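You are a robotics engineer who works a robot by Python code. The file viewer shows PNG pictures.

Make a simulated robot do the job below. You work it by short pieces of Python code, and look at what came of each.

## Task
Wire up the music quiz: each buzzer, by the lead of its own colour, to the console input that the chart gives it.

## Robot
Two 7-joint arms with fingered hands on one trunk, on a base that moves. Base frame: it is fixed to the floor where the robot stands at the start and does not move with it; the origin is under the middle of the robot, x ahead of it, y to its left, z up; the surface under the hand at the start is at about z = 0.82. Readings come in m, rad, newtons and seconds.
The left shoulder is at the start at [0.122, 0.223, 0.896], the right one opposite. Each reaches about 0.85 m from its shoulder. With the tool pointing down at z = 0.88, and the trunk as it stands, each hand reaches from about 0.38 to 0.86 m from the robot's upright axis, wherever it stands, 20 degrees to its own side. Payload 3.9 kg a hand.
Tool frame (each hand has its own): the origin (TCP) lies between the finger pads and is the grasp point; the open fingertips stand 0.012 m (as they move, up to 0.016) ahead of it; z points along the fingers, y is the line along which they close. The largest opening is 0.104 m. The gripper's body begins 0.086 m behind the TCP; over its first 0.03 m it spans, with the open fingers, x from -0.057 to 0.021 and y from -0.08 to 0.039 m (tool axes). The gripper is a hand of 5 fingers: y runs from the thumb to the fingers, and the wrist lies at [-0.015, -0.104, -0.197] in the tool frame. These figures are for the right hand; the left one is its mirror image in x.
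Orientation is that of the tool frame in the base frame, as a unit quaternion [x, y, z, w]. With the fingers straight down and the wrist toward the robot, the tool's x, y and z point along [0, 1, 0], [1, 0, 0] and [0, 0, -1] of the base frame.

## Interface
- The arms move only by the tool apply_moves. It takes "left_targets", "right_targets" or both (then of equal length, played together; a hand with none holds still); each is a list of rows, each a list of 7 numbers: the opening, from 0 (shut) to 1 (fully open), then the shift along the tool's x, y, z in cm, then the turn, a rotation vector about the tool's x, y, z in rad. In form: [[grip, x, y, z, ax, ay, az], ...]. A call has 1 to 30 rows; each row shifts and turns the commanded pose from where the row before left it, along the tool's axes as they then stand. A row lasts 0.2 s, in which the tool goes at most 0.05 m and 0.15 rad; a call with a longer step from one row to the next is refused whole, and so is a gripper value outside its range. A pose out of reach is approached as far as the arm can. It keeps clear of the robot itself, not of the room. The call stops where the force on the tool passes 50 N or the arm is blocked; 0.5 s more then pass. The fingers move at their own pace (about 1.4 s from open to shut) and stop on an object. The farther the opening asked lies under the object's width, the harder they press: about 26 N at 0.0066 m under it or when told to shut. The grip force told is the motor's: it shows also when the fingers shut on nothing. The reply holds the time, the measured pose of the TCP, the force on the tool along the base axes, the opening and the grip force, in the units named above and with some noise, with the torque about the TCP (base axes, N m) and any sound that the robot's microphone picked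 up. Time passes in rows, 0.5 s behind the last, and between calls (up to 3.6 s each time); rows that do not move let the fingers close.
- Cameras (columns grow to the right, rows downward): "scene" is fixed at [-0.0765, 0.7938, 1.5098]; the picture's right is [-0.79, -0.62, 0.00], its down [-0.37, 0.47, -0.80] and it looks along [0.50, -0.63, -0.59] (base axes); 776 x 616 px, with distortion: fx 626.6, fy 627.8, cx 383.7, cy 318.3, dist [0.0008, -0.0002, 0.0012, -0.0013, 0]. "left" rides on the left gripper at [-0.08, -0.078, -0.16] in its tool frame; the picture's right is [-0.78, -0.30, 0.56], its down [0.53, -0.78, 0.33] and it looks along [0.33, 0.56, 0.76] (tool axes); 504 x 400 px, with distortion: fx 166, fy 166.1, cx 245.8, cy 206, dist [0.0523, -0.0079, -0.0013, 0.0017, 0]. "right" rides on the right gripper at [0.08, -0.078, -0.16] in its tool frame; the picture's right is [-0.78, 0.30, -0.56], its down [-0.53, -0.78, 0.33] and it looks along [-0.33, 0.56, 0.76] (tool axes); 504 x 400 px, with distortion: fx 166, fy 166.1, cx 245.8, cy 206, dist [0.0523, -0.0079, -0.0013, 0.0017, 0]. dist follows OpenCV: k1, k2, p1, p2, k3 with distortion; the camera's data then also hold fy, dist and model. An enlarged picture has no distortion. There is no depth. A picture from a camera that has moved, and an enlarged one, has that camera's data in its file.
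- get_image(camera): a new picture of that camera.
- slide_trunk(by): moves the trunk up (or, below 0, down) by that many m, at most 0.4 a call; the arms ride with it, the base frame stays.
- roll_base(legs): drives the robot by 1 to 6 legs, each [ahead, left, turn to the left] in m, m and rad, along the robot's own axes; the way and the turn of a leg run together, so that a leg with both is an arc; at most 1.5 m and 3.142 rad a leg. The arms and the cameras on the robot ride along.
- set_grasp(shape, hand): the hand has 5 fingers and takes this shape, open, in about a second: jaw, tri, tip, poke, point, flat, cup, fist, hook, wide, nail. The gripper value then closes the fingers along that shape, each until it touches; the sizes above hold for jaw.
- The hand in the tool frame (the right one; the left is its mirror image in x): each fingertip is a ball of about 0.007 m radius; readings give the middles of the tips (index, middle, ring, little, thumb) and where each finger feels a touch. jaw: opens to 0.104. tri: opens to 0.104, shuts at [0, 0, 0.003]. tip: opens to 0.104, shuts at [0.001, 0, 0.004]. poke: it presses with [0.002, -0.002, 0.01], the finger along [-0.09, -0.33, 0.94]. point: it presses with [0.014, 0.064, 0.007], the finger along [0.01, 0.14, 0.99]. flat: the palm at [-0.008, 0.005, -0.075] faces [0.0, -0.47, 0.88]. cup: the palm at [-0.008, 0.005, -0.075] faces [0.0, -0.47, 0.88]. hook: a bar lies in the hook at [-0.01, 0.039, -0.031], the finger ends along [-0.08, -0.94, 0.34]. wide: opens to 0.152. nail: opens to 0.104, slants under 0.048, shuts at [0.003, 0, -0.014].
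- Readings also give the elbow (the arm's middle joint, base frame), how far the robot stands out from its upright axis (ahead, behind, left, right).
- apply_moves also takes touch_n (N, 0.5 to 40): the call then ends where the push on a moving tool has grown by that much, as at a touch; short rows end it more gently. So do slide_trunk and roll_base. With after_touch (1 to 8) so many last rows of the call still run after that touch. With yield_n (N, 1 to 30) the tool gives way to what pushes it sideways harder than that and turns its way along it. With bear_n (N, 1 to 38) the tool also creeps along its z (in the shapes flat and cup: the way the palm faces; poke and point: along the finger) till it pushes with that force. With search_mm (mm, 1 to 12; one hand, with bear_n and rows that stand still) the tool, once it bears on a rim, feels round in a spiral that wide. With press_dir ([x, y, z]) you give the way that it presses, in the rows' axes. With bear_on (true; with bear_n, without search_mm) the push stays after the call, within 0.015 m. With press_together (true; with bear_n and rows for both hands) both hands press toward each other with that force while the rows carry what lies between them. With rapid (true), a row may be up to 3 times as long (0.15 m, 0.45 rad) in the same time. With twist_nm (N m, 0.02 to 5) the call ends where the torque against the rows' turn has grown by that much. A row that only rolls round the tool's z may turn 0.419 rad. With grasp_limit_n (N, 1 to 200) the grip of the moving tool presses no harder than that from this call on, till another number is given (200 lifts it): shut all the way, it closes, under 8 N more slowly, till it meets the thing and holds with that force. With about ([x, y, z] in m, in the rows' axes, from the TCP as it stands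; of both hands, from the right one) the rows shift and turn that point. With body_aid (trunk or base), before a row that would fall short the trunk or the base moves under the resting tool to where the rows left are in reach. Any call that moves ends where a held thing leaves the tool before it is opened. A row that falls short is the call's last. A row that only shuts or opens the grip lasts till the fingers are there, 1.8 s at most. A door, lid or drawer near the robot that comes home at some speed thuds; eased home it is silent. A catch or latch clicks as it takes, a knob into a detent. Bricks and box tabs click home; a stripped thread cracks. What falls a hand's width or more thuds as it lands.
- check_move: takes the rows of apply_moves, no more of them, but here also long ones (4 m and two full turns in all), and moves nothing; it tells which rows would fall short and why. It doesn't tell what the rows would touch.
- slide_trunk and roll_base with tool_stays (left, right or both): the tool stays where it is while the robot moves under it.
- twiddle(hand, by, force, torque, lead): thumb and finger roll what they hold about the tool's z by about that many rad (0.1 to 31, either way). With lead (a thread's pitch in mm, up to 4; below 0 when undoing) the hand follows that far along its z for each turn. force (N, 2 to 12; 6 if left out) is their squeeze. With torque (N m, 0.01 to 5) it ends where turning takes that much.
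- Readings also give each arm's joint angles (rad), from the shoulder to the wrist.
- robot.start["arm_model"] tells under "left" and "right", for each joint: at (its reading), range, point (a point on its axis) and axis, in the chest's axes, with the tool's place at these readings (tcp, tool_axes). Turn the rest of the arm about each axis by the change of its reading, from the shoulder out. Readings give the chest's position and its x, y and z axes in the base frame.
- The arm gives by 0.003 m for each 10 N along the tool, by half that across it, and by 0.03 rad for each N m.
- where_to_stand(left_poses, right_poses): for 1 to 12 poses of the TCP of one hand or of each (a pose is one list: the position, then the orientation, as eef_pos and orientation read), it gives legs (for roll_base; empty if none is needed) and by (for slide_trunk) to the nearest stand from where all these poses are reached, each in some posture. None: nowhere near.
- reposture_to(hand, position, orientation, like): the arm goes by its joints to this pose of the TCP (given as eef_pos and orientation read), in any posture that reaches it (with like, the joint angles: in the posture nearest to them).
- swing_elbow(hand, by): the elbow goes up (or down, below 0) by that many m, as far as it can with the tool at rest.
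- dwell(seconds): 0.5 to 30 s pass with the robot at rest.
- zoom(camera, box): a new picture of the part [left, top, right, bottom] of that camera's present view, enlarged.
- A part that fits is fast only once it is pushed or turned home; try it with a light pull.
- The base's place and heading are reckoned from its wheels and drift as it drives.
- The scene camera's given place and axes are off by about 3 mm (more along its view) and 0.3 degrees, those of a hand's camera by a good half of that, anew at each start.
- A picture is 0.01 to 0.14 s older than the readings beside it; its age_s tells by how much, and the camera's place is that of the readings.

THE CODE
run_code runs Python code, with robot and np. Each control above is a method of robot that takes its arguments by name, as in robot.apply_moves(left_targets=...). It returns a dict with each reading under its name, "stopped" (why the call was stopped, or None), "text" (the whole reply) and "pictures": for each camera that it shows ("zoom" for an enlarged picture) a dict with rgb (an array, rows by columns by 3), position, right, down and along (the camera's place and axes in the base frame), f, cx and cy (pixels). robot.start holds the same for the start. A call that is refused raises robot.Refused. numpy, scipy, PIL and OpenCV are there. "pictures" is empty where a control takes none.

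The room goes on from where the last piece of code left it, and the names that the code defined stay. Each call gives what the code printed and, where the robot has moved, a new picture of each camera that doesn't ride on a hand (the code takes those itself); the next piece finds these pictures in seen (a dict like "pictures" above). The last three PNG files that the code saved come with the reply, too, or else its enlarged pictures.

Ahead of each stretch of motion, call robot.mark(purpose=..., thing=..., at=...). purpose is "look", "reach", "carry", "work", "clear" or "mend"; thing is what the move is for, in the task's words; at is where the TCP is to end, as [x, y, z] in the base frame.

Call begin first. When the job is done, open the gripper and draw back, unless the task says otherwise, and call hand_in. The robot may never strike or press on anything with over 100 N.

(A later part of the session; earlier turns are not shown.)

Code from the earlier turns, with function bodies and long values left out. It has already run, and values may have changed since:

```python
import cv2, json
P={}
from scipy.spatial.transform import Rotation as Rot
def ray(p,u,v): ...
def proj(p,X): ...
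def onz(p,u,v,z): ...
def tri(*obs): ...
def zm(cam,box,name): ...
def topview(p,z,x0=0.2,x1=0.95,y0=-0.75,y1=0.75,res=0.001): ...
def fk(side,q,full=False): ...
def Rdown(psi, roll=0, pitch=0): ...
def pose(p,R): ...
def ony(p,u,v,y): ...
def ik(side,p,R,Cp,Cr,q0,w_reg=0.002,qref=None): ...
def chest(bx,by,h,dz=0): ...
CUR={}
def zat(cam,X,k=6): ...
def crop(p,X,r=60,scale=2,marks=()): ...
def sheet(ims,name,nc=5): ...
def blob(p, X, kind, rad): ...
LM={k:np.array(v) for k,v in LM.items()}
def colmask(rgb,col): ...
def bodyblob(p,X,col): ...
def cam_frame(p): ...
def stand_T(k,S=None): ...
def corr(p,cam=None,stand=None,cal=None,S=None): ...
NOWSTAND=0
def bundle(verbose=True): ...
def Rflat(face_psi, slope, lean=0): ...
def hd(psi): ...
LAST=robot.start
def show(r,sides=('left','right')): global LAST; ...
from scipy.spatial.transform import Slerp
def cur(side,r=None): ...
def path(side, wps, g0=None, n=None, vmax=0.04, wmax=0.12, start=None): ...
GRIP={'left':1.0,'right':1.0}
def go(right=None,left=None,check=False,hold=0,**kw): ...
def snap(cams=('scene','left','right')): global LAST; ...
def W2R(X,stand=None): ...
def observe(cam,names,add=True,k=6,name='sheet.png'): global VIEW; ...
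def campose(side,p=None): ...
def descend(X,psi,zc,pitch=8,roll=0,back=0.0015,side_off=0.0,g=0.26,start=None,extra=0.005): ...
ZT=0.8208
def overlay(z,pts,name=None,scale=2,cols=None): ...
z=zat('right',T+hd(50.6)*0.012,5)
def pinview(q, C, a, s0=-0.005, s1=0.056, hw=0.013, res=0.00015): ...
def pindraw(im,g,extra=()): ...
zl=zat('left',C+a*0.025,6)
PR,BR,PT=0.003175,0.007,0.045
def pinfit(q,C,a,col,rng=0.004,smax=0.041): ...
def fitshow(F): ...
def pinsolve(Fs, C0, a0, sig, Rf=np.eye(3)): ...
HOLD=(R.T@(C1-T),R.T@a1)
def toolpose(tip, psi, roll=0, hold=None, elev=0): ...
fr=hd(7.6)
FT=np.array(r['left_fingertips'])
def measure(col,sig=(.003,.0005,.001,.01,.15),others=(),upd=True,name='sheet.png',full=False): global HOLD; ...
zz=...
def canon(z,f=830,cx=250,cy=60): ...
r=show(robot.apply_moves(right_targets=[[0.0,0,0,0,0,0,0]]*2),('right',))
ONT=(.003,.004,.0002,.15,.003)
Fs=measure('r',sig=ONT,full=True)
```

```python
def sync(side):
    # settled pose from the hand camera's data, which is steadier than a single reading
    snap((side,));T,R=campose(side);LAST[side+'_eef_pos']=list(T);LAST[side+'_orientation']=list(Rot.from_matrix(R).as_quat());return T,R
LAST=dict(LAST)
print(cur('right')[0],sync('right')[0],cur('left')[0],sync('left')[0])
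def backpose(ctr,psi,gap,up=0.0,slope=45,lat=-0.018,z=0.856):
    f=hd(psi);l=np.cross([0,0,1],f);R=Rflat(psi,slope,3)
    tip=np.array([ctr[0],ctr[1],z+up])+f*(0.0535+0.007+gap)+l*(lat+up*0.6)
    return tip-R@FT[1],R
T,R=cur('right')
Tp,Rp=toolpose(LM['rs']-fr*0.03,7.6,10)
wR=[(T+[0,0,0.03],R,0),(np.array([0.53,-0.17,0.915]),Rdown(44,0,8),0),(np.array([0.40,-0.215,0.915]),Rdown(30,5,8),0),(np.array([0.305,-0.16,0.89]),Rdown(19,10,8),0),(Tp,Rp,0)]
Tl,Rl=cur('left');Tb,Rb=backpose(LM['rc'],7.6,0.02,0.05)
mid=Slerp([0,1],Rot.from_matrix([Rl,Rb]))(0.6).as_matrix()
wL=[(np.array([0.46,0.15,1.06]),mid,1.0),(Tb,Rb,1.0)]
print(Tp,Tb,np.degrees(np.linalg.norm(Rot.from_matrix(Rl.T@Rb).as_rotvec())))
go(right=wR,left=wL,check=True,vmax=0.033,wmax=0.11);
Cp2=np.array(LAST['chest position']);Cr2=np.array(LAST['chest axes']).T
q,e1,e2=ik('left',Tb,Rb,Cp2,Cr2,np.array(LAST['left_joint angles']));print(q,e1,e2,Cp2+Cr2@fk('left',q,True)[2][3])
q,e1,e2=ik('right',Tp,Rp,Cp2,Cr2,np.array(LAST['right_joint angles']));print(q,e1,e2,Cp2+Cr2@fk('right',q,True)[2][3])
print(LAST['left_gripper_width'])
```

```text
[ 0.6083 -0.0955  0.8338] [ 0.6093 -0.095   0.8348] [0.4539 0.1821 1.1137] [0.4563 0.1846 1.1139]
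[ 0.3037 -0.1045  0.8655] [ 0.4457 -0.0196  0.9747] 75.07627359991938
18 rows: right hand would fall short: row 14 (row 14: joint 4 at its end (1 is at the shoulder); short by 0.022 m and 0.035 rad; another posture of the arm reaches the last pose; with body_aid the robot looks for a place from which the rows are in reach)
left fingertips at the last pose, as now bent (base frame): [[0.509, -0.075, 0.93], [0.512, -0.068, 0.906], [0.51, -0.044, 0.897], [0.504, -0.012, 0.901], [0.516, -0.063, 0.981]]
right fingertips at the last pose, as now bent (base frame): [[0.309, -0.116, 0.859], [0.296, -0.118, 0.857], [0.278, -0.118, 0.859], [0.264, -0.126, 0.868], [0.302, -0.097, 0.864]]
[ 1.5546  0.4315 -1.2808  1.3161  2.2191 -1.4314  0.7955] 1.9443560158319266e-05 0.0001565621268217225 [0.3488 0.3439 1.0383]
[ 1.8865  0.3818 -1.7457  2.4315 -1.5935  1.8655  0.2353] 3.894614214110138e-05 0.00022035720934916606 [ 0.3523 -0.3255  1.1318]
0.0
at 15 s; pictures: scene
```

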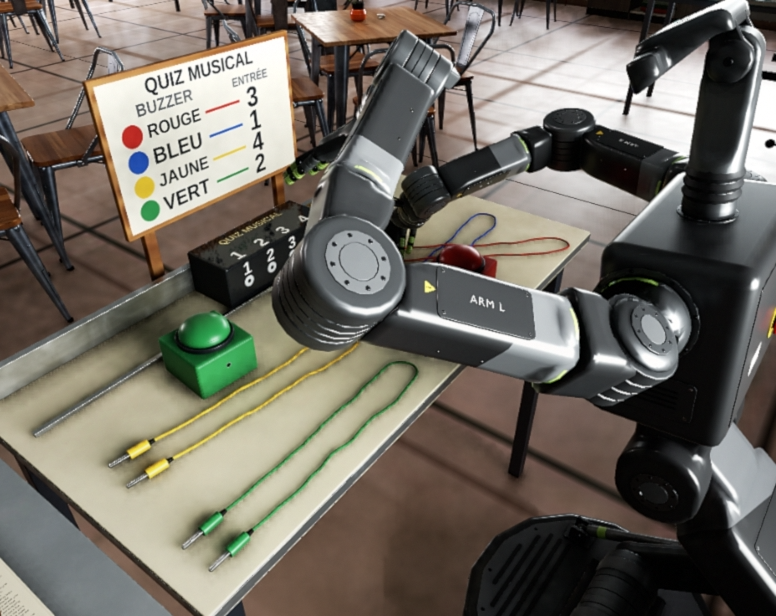

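```python
print(P['left']['position'],zl['position'],CUR['left']['position'],P['left']['along'],zl['along'],CUR['left']['along'])
Tp,Rp=toolpose(LM['rs']-fr*0.028,7.6,0)
wR=[(T+[0,0,0.03],R,0),(np.array([0.53,-0.16,0.92]),Rdown(42,0,8),0),(np.array([0.41,-0.185,0.93]),Rdown(26,0,8),0),(np.array([0.325,-0.135,0.915]),Rdown(18,0,8),0),(Tp,Rp,0)]
go(right=wR,left=wL,check=True,vmax=0.033,wmax=0.11);
```

```text
[0.3782 0.1032 1.2753] [0.3787 0.1049 1.2744] [0.3789 0.1051 1.2744] [ 0.5543  0.335  -0.762 ] [ 0.5529  0.3336 -0.7635] [ 0.5527  0.3336 -0.7637]
17 rows: every row is in reach
left fingertips at the last pose, as now bent (base frame): [[0.509, -0.074, 0.93], [0.513, -0.068, 0.906], [0.51, -0.044, 0.897], [0.504, -0.012, 0.901], [0.516, -0.063, 0.982]]
right fingertips at the last pose, as now bent (base frame): [[0.311, -0.116, 0.861], [0.298, -0.119, 0.859], [0.28, -0.118, 0.861], [0.266, -0.124, 0.871], [0.304, -0.096, 0.863]]
at 15 s; pictures: scene
```

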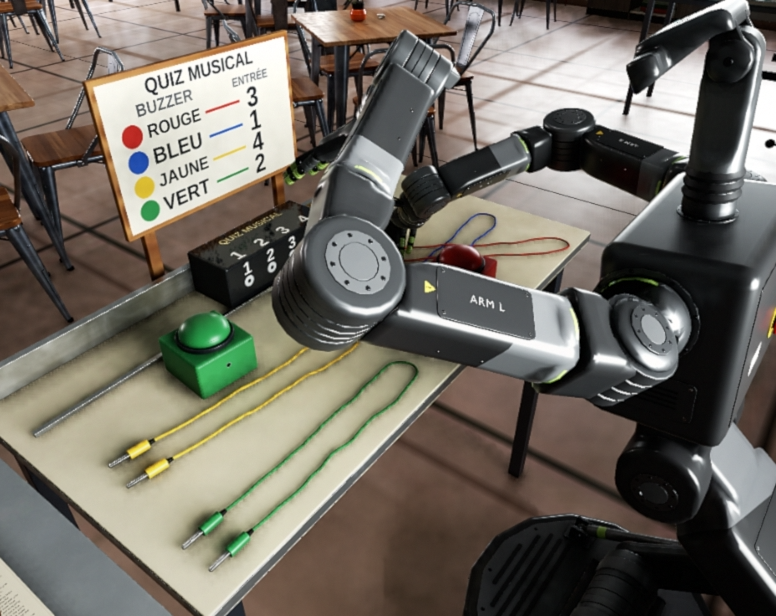

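```python
robot.mark(purpose='carry',thing='red lead',at=[float(x) for x in Tp])
r=go(right=wR,left=wL,vmax=0.033,wmax=0.11)
LAST=dict(LAST);print(r['right_fingertips'],sync('right')[0],sync('left')[0])
Fs=measure('r',upd=False,full=True,others=('left',))
sheet([CUR['right']['rgb'],CUR['left']['rgb']],'both.png',2)
```

```text
t 16.0 stopped: stopped in row 4 (right hand): the held thing left the tool; the commanded pose is now the measured one
right [ 0.6079 -0.0978  0.8574] x [0.634 0.761 0.136] z [ 0.088  0.103 -0.991] F [-0.7, 0.1, -0.4] T [-0.01, -0.02, 0.01] w 0.0 gf 17.2 q [1.756, 0.386, -1.723, 1.545, -2.178, 1.525, -1.189] el [0.3574, -0.3287, 1.0914]
left [0.4556 0.1826 1.1109] x [ 0.017  0.998 -0.053] z [-0.067 -0.052 -0.996] F [-0.2, -0.1, -0.4] T [0.04, 0.02, -0.03] w 0.0 gf 0.1 q [2.272, 0.871, -1.473, 1.922, 1.621, -1.611, 1.068] el [0.2357, 0.4568, 1.2039]
left joints allow a turn about the tool's z of: [2.443, -2.094] | right joints allow a turn about the tool's z of: [1.571, -1.396] | robot x, y, heading: [-0.003, -0.0027, 0.004] | chest position: [0.0091, 0.0009, 1.0829] | stopped in row 4 (right hand): the held thing left the tool; the commanded pose is now the measured one
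[[0.0072, 0.0086, 0.005], [-0.0115, 0.0027, 0.0036], [-0.0274, 0.0036, 0.0004], [-0.0424, 0.0052, -0.012], [0.0001, 0.0013, 0.0009]] [ 0.6085 -0.0966  0.8583] [0.4565 0.1836 1.1122]
right t0 -2.7 k -5.99 sb 19.65 n(tool) [-0.08  0.89 -0.46]
left t0 -3.8 k -8.07 sb nan n(tool) [-0.04  0.8  -0.59]
hold [0.0044 0.0013 0.0055] [0.9203 0.1485 0.3619] tip(tool) [0.0458 0.008  0.0218] tip(world) [ 0.6456 -0.0646  0.8431] axis [ 0.7302  0.6434 -0.2299]
at 16 s; pictures: scene, sheet.png, both.png
```

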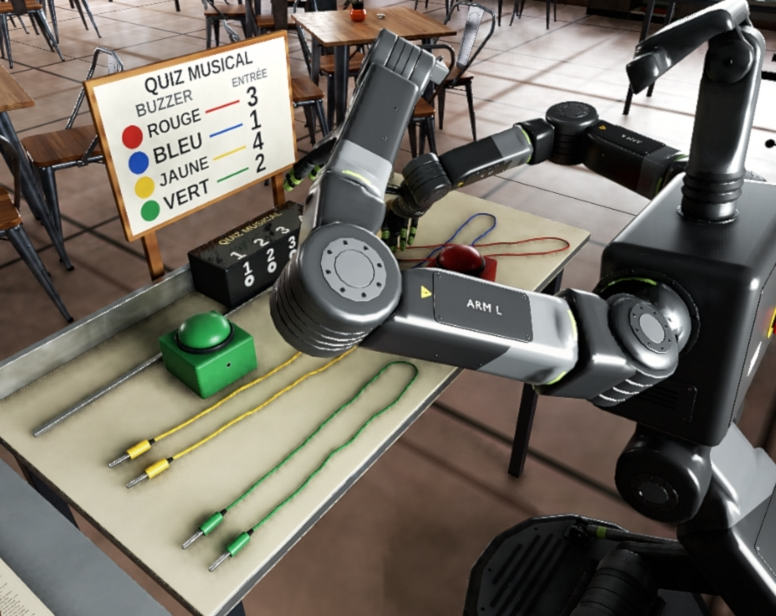

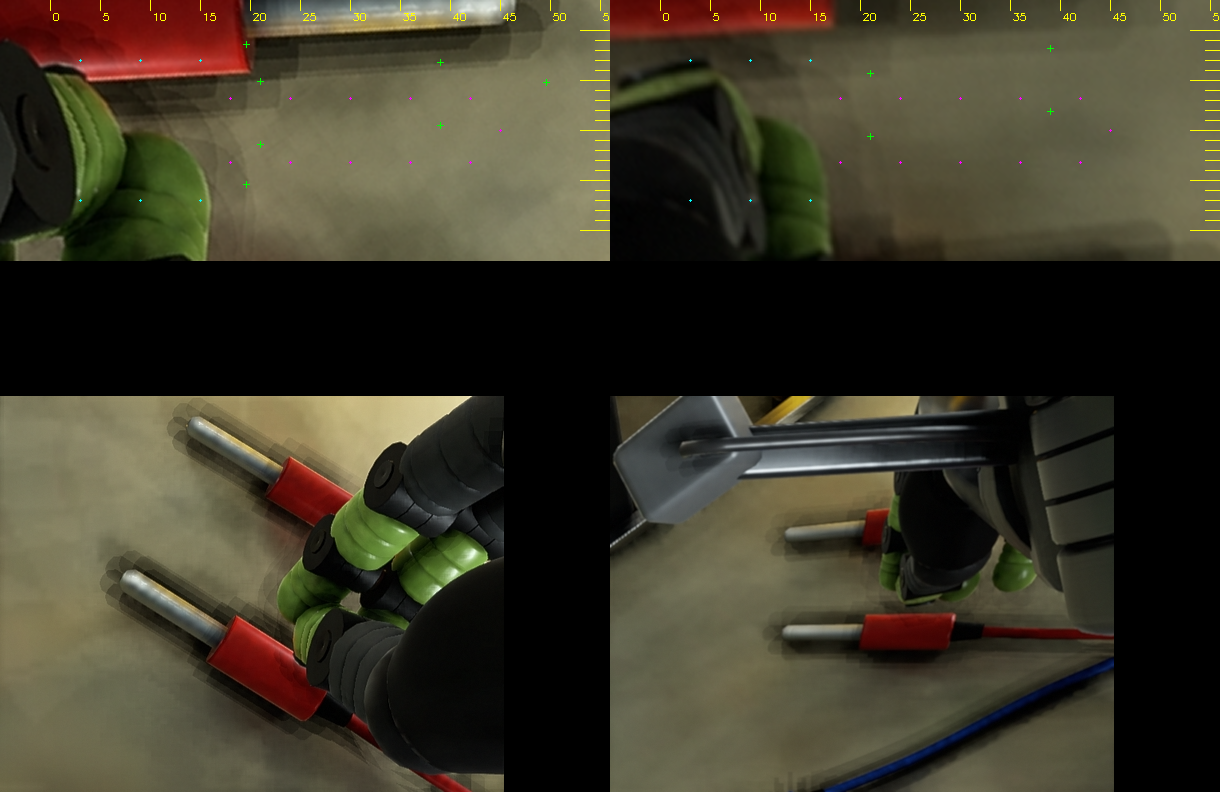

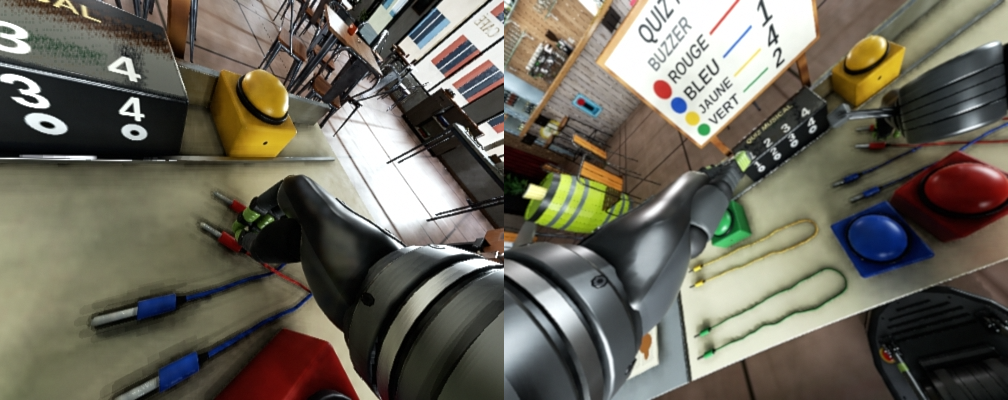

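```python
robot.mark(purpose='mend',thing='red lead',at=[0.609,-0.095,0.83])
r=show(robot.set_grasp(shape='nail',hand='right'),('right',));print(r['right_fingertips']);GRIP['right']=1.0
r=show(robot.apply_moves(right_targets=[[0.25,0,0,0,0,0,0]]),('right',));print(r['right_fingertips']);GRIP['right']=0.25
LAST=dict(LAST);T,R=sync('right');snap();print(T)
z=zat('right',T+[0,0,0.0],3)
tips=(R@np.array(LAST['right_fingertips']).T).T+T
overlay(z,list(tips),'rz.png');
z2=zat('scene',T+[0,0,0.03],6);overlay(z2,list(tips),'sz.png',1);
```

```text
t 16.9 stopped: None
right [ 0.6078 -0.0976  0.8573] x [0.636 0.759 0.139] z [ 0.092  0.105 -0.99 ] F [0.0, -0.7, 0.3] T [-0.01, 0.01, 0.0] w 0.0986 gf 0.2 q [1.754, 0.386, -1.723, 1.546, -2.18, 1.525, -1.187] el [0.3574, -0.3287, 1.0914]
robot x, y, heading: [-0.003, -0.0027, 0.004] | chest position: [0.0091, 0.0011, 1.0829]
[[0.0007, 0.0572, 0.003], [-0.0091, -0.0065, -0.0445], [-0.0239, -0.0085, -0.0528], [-0.035, -0.0086, -0.0569], [-0.0005, -0.056, 0.0021]]
t 19.4 stopped: None
right [ 0.6079 -0.0976  0.8572] x [0.636 0.759 0.139] z [ 0.092  0.105 -0.99 ] F [-0.2, -0.6, 0.4] T [-0.02, 0.0, 0.02] w 0.0266 gf 0.0 q [1.754, 0.386, -1.723, 1.546, -2.18, 1.525, -1.189] el [0.3574, -0.3287, 1.0914]
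left_mean force: [-0.07, -0.1, -0.06] | right_mean force: [-0.06, 0.06, -0.07] | right joints allow a turn about the tool's z of: [1.571, -1.396] | robot x, y, heading: [-0.003, -0.0027, 0.004] | chest position: [0.0091, 0.0011, 1.0829]
[[0.0018, 0.0197, -0.0135], [-0.0091, -0.0044, -0.0472], [-0.0254, -0.0069, -0.055], [-0.0364, -0.0086, -0.0618], [0.0017, -0.0218, -0.0153]]
[ 0.6084 -0.0964  0.858 ]
at 19 s; pictures: scene, rz.png, sz.png
```

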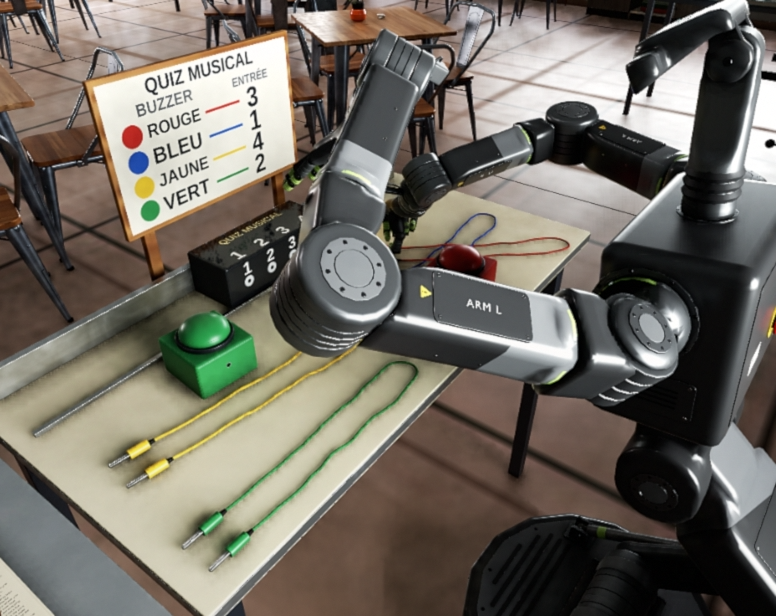

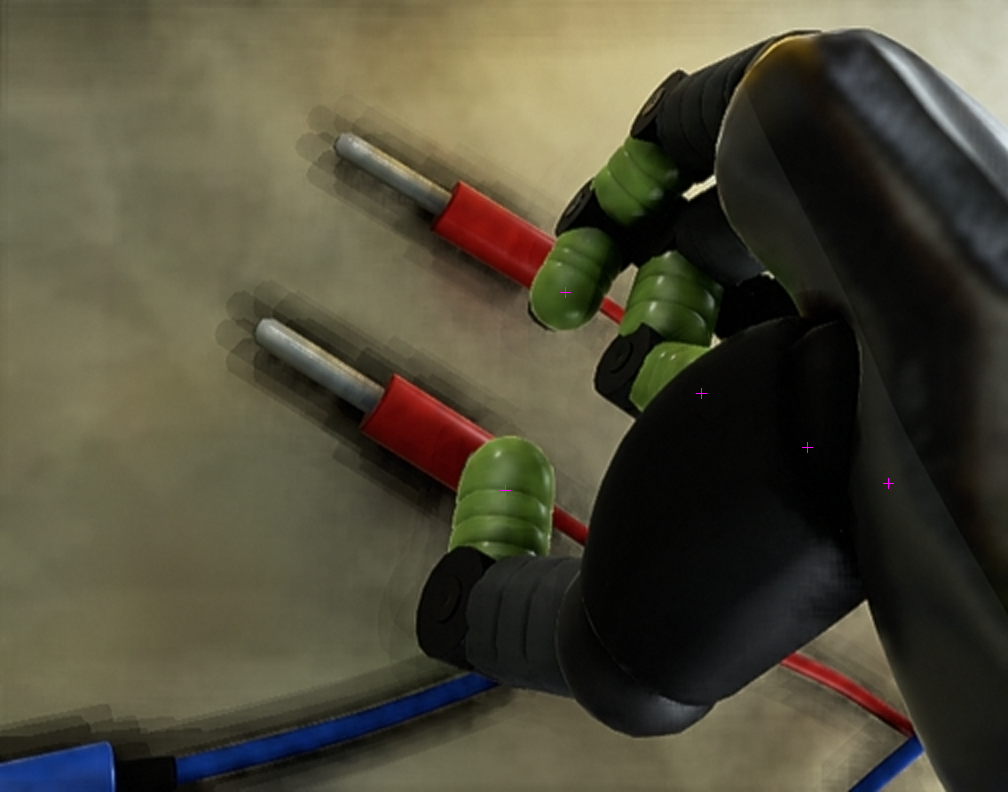

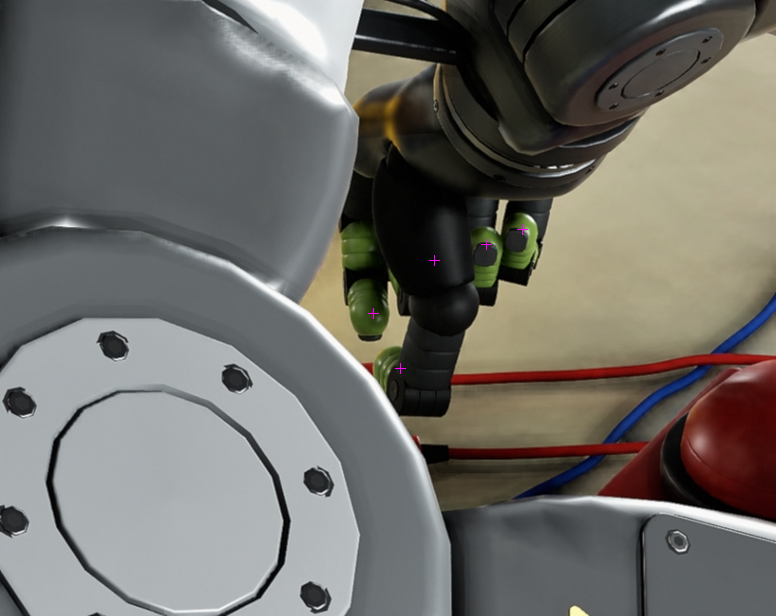

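```python
ZP=ZT+0.007
def locate(C,psi,col,cam='right',k=5,name='sheet.png',it=2,smax=0.041):
    # a plug that lies on the table: middle and heading
    C=np.array([C[0],C[1],ZP]);a=hd(psi);X=C+a*0.012
    z=zat(cam,X if cam=='scene' else W2R(X),k);q=corr(z)
    for i in range(it):
        F=pinfit(q,C,a,col,smax=smax);C,a=pinsolve([F],C,a,[.01,.01,1e-5,.3,1e-4],Rdown(psi));psi=np.degrees(np.arctan2(a[1],a[0]))
    if name: sheet([fitshow(F),overlay(z,[C,C+a*PT],None,1)],name,2)
    print('plug',C,round(psi,1),'last fit',round(F['t0']*1e3,2),round(np.degrees(F['k']),2),round(F['sb']*1e3,2));return C,psi
C,psi=locate([0.611,-0.096],44,'r')
```

```text
plug [ 0.608  -0.0942  0.8278] 44.6 last fit -0.0 -0.0 14.95
at 19 s; pictures: sheet.png
```

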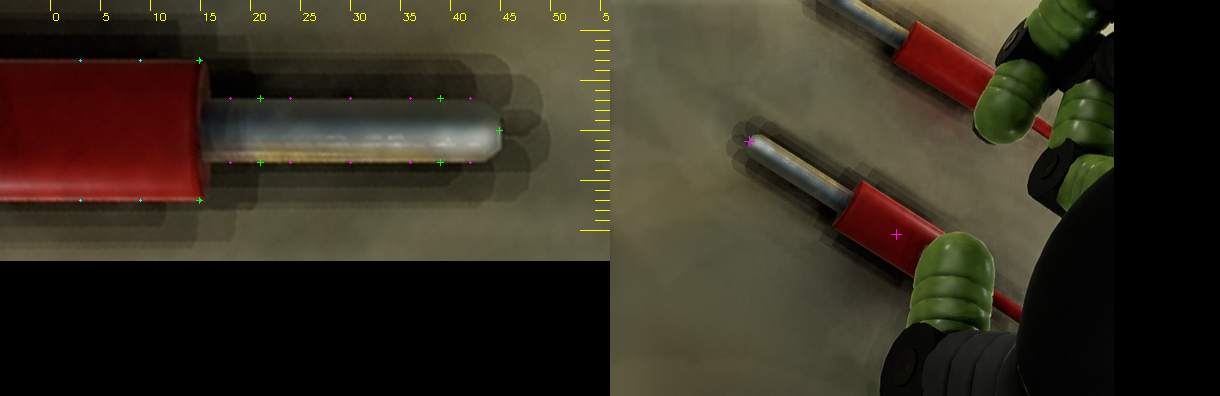

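```python
PIN=np.array([0.0025,-0.0005,-0.0143])
def nailpose(C,psi,h,back=0.003,roll=0,side=0.0):
    # tool pose with the middle between the tips h over the table, 'back' behind the plug's middle
    R=Rdown(psi,roll);f=hd(psi);p=np.array([C[0],C[1],ZT+h])-f*back+np.array([f[1],-f[0],0])*side
    Rw,tw=stand_T(NOWSTAND);return W2R(p-R@PIN),Rw.T@R
def naildown(C,psi,g=0.23,h0=0.013,h1=0.003,**kw):
    T,R=sync('right');pa,Ra=nailpose(C,psi,0.028,**kw);pb,_=nailpose(C,psi,h0,**kw)
    rows=path('right',([(pa,Ra,g)] if T[2]>pa[2]+0.004 else [])+[(pb,Ra,g)],vmax=0.012,wmax=0.06)
    d=Ra.T@np.array([0,0,-0.1]);rows+=[[g,*[float(x) for x in d],0,0,0]]*int(round((h0-h1)/0.001))
    r=robot.apply_moves(right_targets=rows,touch_n=2.5);GRIP['right']=g;print('aim',pb);return show(r,('right',))
def look_hand(name='rz.png',k=4,pts=()):
    global LAST;LAST=dict(LAST);T,R=sync('right');print('tcp by camera',T,'tips',LAST['right_fingertips'][0],LAST['right_fingertips'][4])
    z=zat('right',T+R@[0.012,0,-0.014],k);overlay(z,list(pts),name);return z
robot.mark(purpose='mend',thing='red lead',at=[float(x) for x in nailpose(C,psi,0.008)[0]])
r=naildown(C,psi);z=look_hand(pts=[C,C+hd(psi)*PT])
```

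```text
aim [ 0.6045 -0.0984  0.8195]
t 23.5 stopped: stopped in row 15 (right hand): the force on the tool changed by as much as was asked; the commanded pose now lies on the row's line, as far along as the tool got
right [ 0.6038 -0.0974  0.813 ] x [0.711 0.703 0.002] z [ 0.002  0.001 -1.   ] F [0.6, 0.1, 1.0] T [0.02, -0.01, 0.0] w 0.0242 gf 0.1 q [1.698, 0.271, -1.775, 1.386, -2.147, 1.602, -1.183] el [0.3694, -0.2934, 1.0724]
right_touch: [[0.0057, 0.0149, -0.007], -, -, -, -] | right joints allow a turn about the tool's z of: [1.047, -1.396] | robot x, y, heading: [-0.003, -0.0027, 0.004] | chest position: [0.0091, 0.0013, 1.0829] | stopped in row 15 (right hand): the force on the tool changed by as much as was asked; the commanded pose now lies on the row's line, as far along as the tool got
tcp by camera [ 0.6043 -0.098   0.8143] tips [0.0022, 0.0186, -0.014] [0.0019, -0.0197, -0.0153]
at 23 s; pictures: scene, rz.png
```

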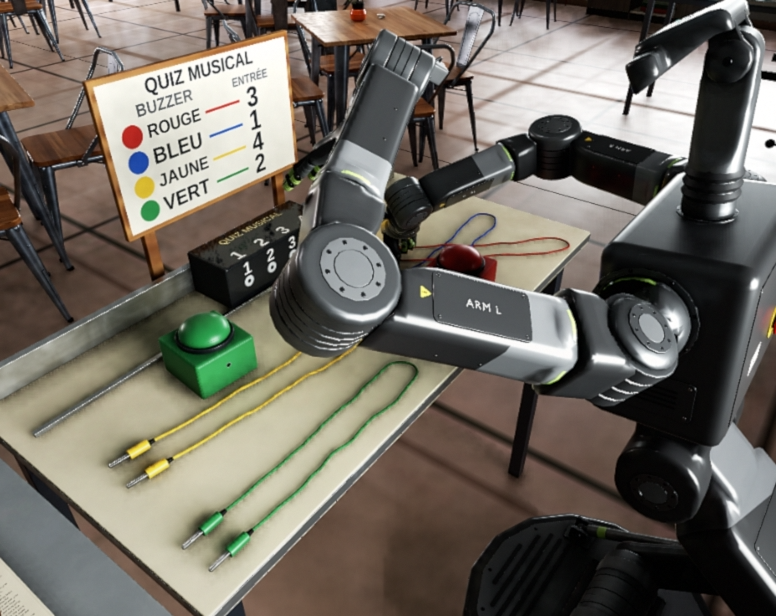

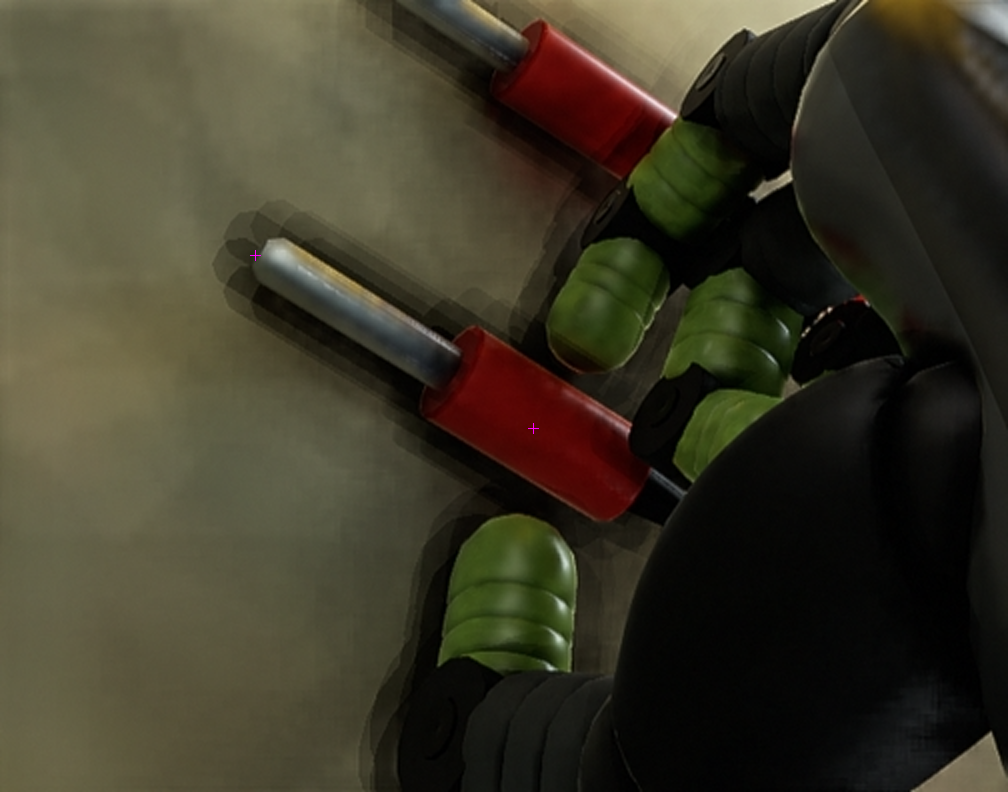

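```python
r=show(robot.apply_moves(right_targets=[[0.0,0,0,0,0,0,0]]*3,grasp_limit_n=5,bear_n=3),('right',));GRIP['right']=0.0
z=look_hand(pts=[C,C+hd(psi)*PT])
```

```text
t 25.0 stopped: None
right [ 0.6041 -0.0979  0.8129] x [ 0.713  0.702 -0.001] z [ 0.001 -0.002 -1.   ] F [0.3, -1.1, 2.6] T [0.0, -0.01, 0.01] w 0.0094 gf 5.2 q [1.698, 0.272, -1.775, 1.388, -2.147, 1.6, -1.183] el [0.3694, -0.2934, 1.0724]
left_mean force: [-0.02, 0.16, 0.05] | right_mean force: [0.38, -0.44, 2.14] | right_touch: [[0.0037, 0.009, -0.0122], -, -, -, [0.0028, -0.008, -0.0149]] | right joints allow a turn about the tool's z of: [1.047, -1.396] | robot x, y, heading: [-0.003, -0.0027, 0.004] | chest position: [0.0089, 0.0013, 1.0829]
tcp by camera [ 0.6049 -0.098   0.8126] tips [0.0037, 0.0103, -0.0135] [0.0022, -0.0147, -0.0149]
at 25 s; pictures: scene, rz.png
```

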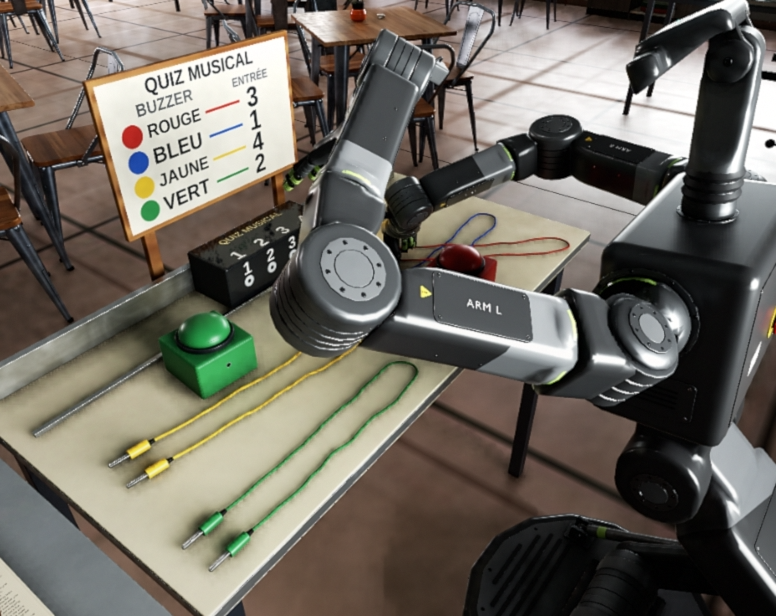

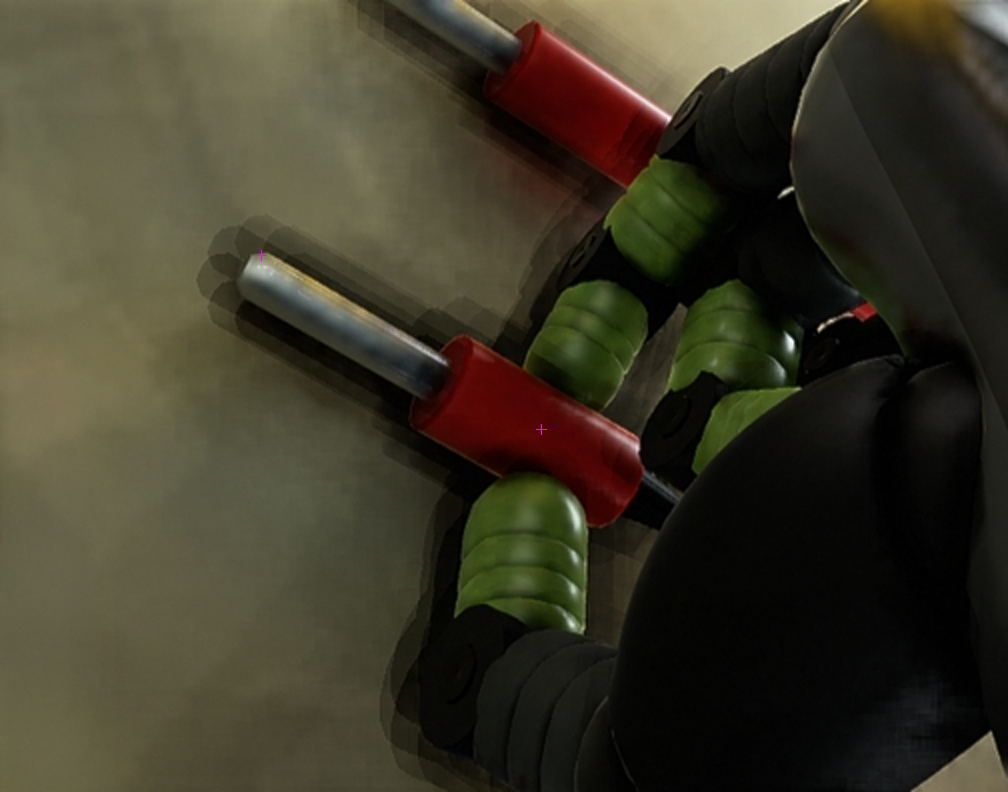

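```python
def sethold(C,psi):
    global HOLD;T,R=campose('right');Rw,tw=stand_T(NOWSTAND);T=Rw@T+tw;R=Rw@R;HOLD=(R.T@(C-T),R.T@hd(psi));print('hold',HOLD,'tip',HOLD[0]+PT*HOLD[1])
C,psi=locate(C,psi,'r',name=None);sethold(C,psi)
robot.mark(purpose='carry',thing='red lead',at=[0.306,-0.104,0.847])
r=show(robot.apply_moves(right_targets=[[0,0,0,-0.8,0,0,0]]*3),('right',))
print(r['right_fingertips'])
Fs=measure('r',upd=False,full=True,others=('left',))
```

```text
plug [ 0.6078 -0.0925  0.8278] 46.3 last fit -0.0 -0.0 15.01
hold (array([ 0.006 , -0.0019, -0.0152]), array([ 0.9995, -0.0304,  0.0027])) tip [ 0.051  -0.0032 -0.0151]
t 26.2 stopped: None
right [ 0.6045 -0.0981  0.837 ] x [ 0.711  0.703 -0.002] z [-0.002 -0.001 -1.   ] F [0.4, 0.2, 0.3] T [0.01, 0.04, -0.02] w 0.0085 gf 4.9 q [1.737, 0.281, -1.756, 1.403, -2.117, 1.632, -1.201] el [0.3682, -0.294, 1.0848]
right_touch: [[0.0049, 0.0062, -0.0136], -, -, -, [0.0033, -0.0077, -0.015]] | right joints allow a turn about the tool's z of: [1.222, -1.396] | robot x, y, heading: [-0.003, -0.0027, 0.004] | chest position: [0.0092, 0.0013, 1.0829]
[[0.0047, 0.011, -0.013], [-0.0095, -0.0024, -0.0573], [-0.0254, -0.0055, -0.0645], [-0.0369, -0.0061, -0.0684], [0.0022, -0.0147, -0.0149]]
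right t0 0.1 k 0.52 sb 15.46 n(tool) [ 0.03  0.89 -0.45]
left t0 -2.9 k 0.78 sb 13.48 n(tool) [ 0.03  0.81 -0.58]
hold [ 0.0065 -0.0019 -0.015 ] [ 0.9994 -0.0301 -0.0148] tip(tool) [ 0.0515 -0.0033 -0.0157] tip(world) [ 0.6383 -0.0603  0.8537] axis [0.6894 0.7242 0.0171]
at 26 s; pictures: scene, sheet.png
```

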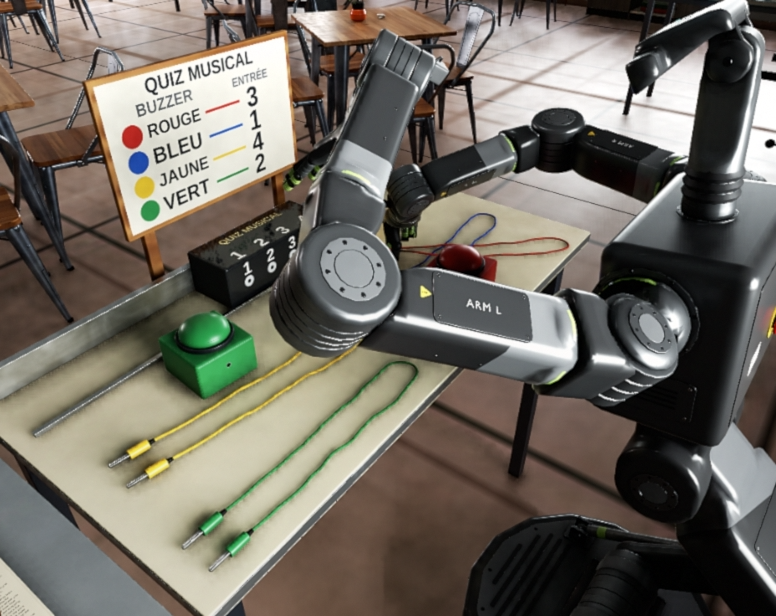

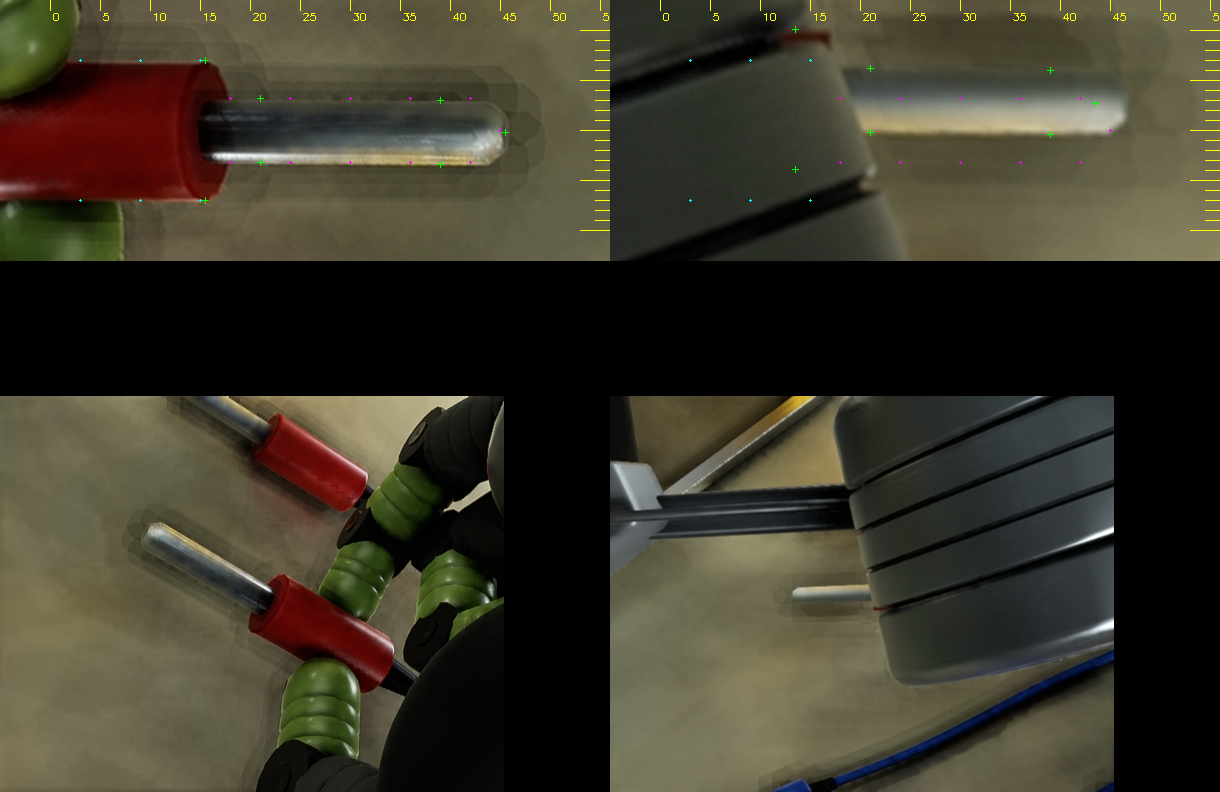

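```python
r=show(robot.apply_moves(right_targets=[[0,0,0,-0.4,0,0,0]]*4,grasp_limit_n=12),('right',))
print(r['right_fingertips'])
Fs=measure('r',upd=False,full=True)
```

```text
t 27.3 stopped: None
right [ 0.6032 -0.0986  0.8517] x [ 0.711  0.703 -0.001] z [ 0.001 -0.002 -1.   ] F [0.1, 0.4, -0.3] T [0.0, 0.0, 0.01] w 0.0079 gf 11.6 q [1.759, 0.283, -1.742, 1.408, -2.1, 1.649, -1.215] el [0.3685, -0.2954, 1.0933]
right_touch: [[0.0048, 0.006, -0.0139], -, -, -, [0.0026, -0.0078, -0.0151]] | right joints allow a turn about the tool's z of: [1.222, -1.396] | robot x, y, heading: [-0.003, -0.0027, 0.004] | chest position: [0.0092, 0.0013, 1.0829]
[[0.0051, 0.0101, -0.0136], [-0.0087, -0.0031, -0.0586], [-0.0263, -0.0034, -0.0649], [-0.0371, -0.0061, -0.0699], [0.0029, -0.0128, -0.0148]]
right t0 -1.9 k -3.13 sb 15.65 n(tool) [ 0.03  0.89 -0.45]
hold [ 0.0061 -0.002  -0.0149] [ 0.9913 -0.0313  0.128 ] tip(tool) [ 0.0507 -0.0034 -0.0091] tip(world) [ 0.6389 -0.0608  0.8625] axis [ 0.6843  0.7184 -0.1251]
at 27 s; pictures: scene, sheet.png
```

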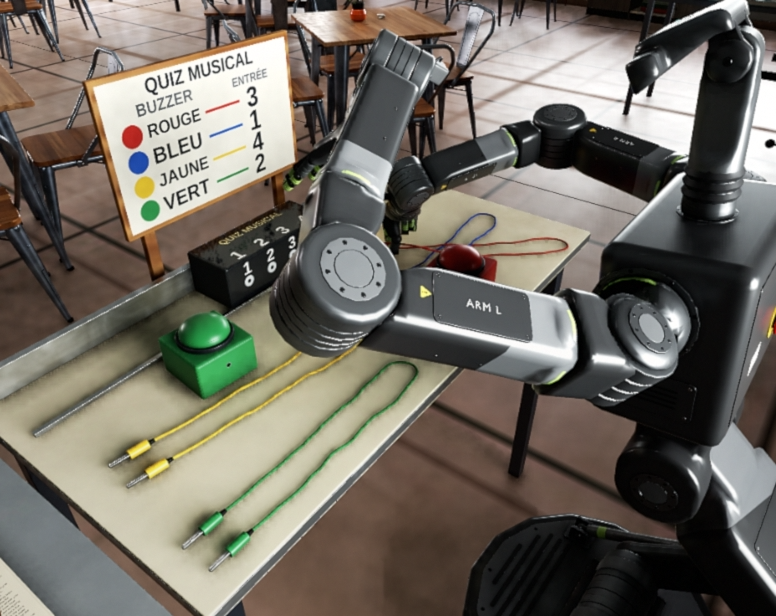

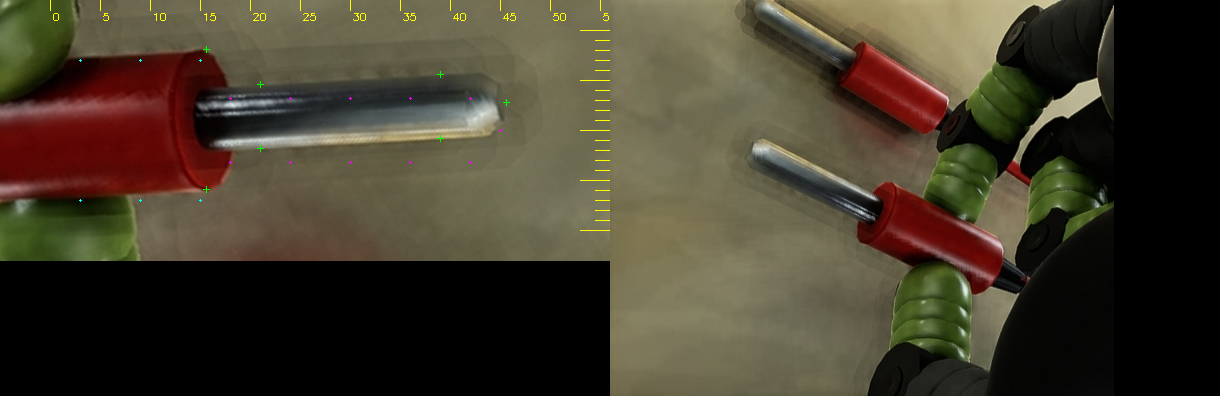

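```python
Fs=measure('r',sig=(.003,.001,.0004,.15,.003))
LAST=dict(LAST);T,R=sync('right');Tl,Rl=sync('left')
Tp,Rp=toolpose(LM['rs']-fr*0.025,7.6,0)
wR=[(np.array([0.53,-0.16,0.905]),Rdown(36,0,0),0),(np.array([0.41,-0.185,0.915]),Rdown(18,0,0),0),(np.array([0.325,-0.135,0.90]),Rdown(7,0,0),0),(Tp,Rp,0)]
mid=Slerp([0,1],Rot.from_matrix([Rl,Rb]))(0.6).as_matrix()
wL=[(np.array([0.46,0.15,1.06]),mid,1.0),(Tb,Rb,1.0)]
print(Tp);go(right=wR,left=wL,check=True,vmax=0.03,wmax=0.11);
```

```text
right t0 -1.9 k -3.13 sb 15.57 n(tool) [ 0.03  0.89 -0.45]
hold [ 0.0068 -0.0022 -0.0152] [ 0.9958 -0.0911  0.0027] tip(tool) [ 0.0516 -0.0063 -0.015 ] tip(world) [ 0.6375 -0.0581  0.8684] axis [0.6449 0.7642 0.0001]
[ 0.3025 -0.1059  0.8457]
17 rows: every row is in reach
left fingertips at the last pose, as now bent (base frame): [[0.51, -0.076, 0.932], [0.513, -0.069, 0.907], [0.51, -0.045, 0.898], [0.505, -0.012, 0.9], [0.517, -0.065, 0.983]]
right fingertips at the last pose, as now bent (base frame): [[0.306, -0.116, 0.861], [0.292, -0.104, 0.905], [0.275, -0.103, 0.912], [0.264, -0.102, 0.917], [0.303, -0.093, 0.862]]
at 27 s; pictures: scene, sheet.png
```

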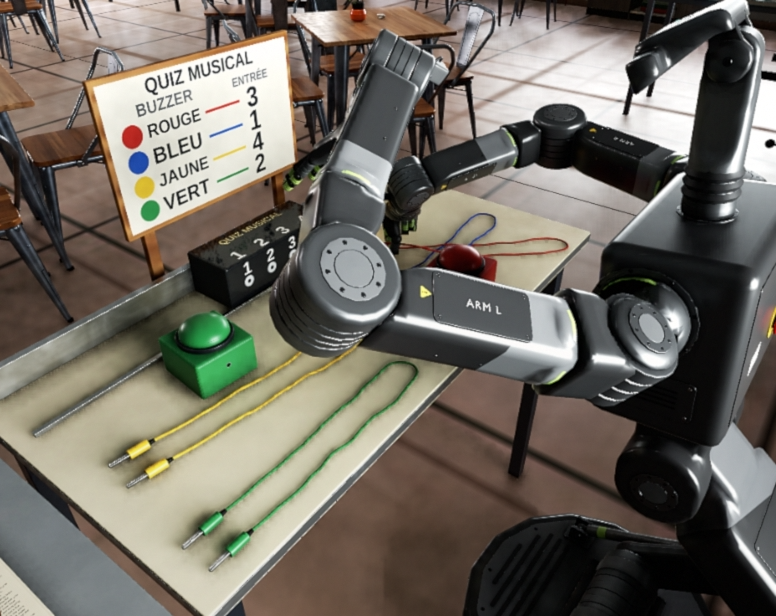

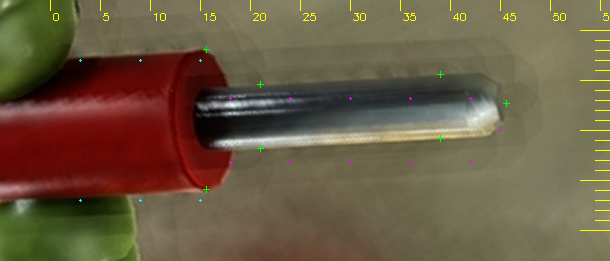

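```python
robot.mark(purpose='carry',thing='red lead',at=[float(x) for x in Tp])
r=go(right=wR,left=wL,vmax=0.03,wmax=0.11)
LAST=dict(LAST);print(r['right_fingertips'],sync('right')[0],sync('left')[0])
Fs=measure('r',upd=False,full=True,others=('left',))
sheet([CUR['right']['rgb'],CUR['left']['rgb']],'both.png',2)
```

```text
t 31.9 stopped: None
right [ 0.3026 -0.107   0.8471] x [ 0.999  0.042 -0.012] z [-0.012  0.004 -1.   ] F [-0.4, -0.5, -0.3] T [0.01, -0.02, -0.01] w 0.0078 gf 12.1 q [2.096, 0.162, -2.012, 2.201, -1.262, 1.667, 0.264] el [0.3522, -0.2568, 1.1942]
left [ 0.4456 -0.0217  0.9772] x [-0.094  0.701 -0.707] z [-0.856 -0.42  -0.302] F [-0.7, -0.3, 0.0] T [0.02, -0.01, 0.0] w 0.0 gf 0.0 q [1.646, 0.456, -1.417, 1.346, 2.325, -1.354, 0.766] el [0.3486, 0.3499, 1.0596]
right_touch: [[0.0051, 0.005, -0.0138], -, -, -, [0.0046, -0.008, -0.0147]] | left joints allow a turn about the tool's z of: [1.92, -1.396] | right joints allow a turn about the tool's z of: [3.142, -0.873] | robot x, y, heading: [-0.003, -0.0027, 0.004] | chest position: [0.0102, 0.0, 1.0819]
[[0.0051, 0.0101, -0.0136], [-0.01, -0.0011, -0.0595], [-0.0263, -0.0034, -0.0649], [-0.0371, -0.0061, -0.0699], [0.0051, -0.0127, -0.0146]] [ 0.3016 -0.1074  0.8462] [ 0.4465 -0.023   0.9766]
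right t0 1.3 k 5.21 sb 14.13 n(tool) [ 0.08  0.9  -0.43]
left t0 2.5 k 5.73 sb 16.36 n(tool) [ 0.09  0.93 -0.36]
hold [ 0.0067 -0.0028 -0.014 ] [ 0.981  -0.0887 -0.1724] tip(tool) [ 0.0509 -0.0068 -0.0217] tip(world) [ 0.3523 -0.0985  0.8676] axis [0.9777 0.1303 0.1648]
at 32 s; pictures: scene, sheet.png, both.png
```

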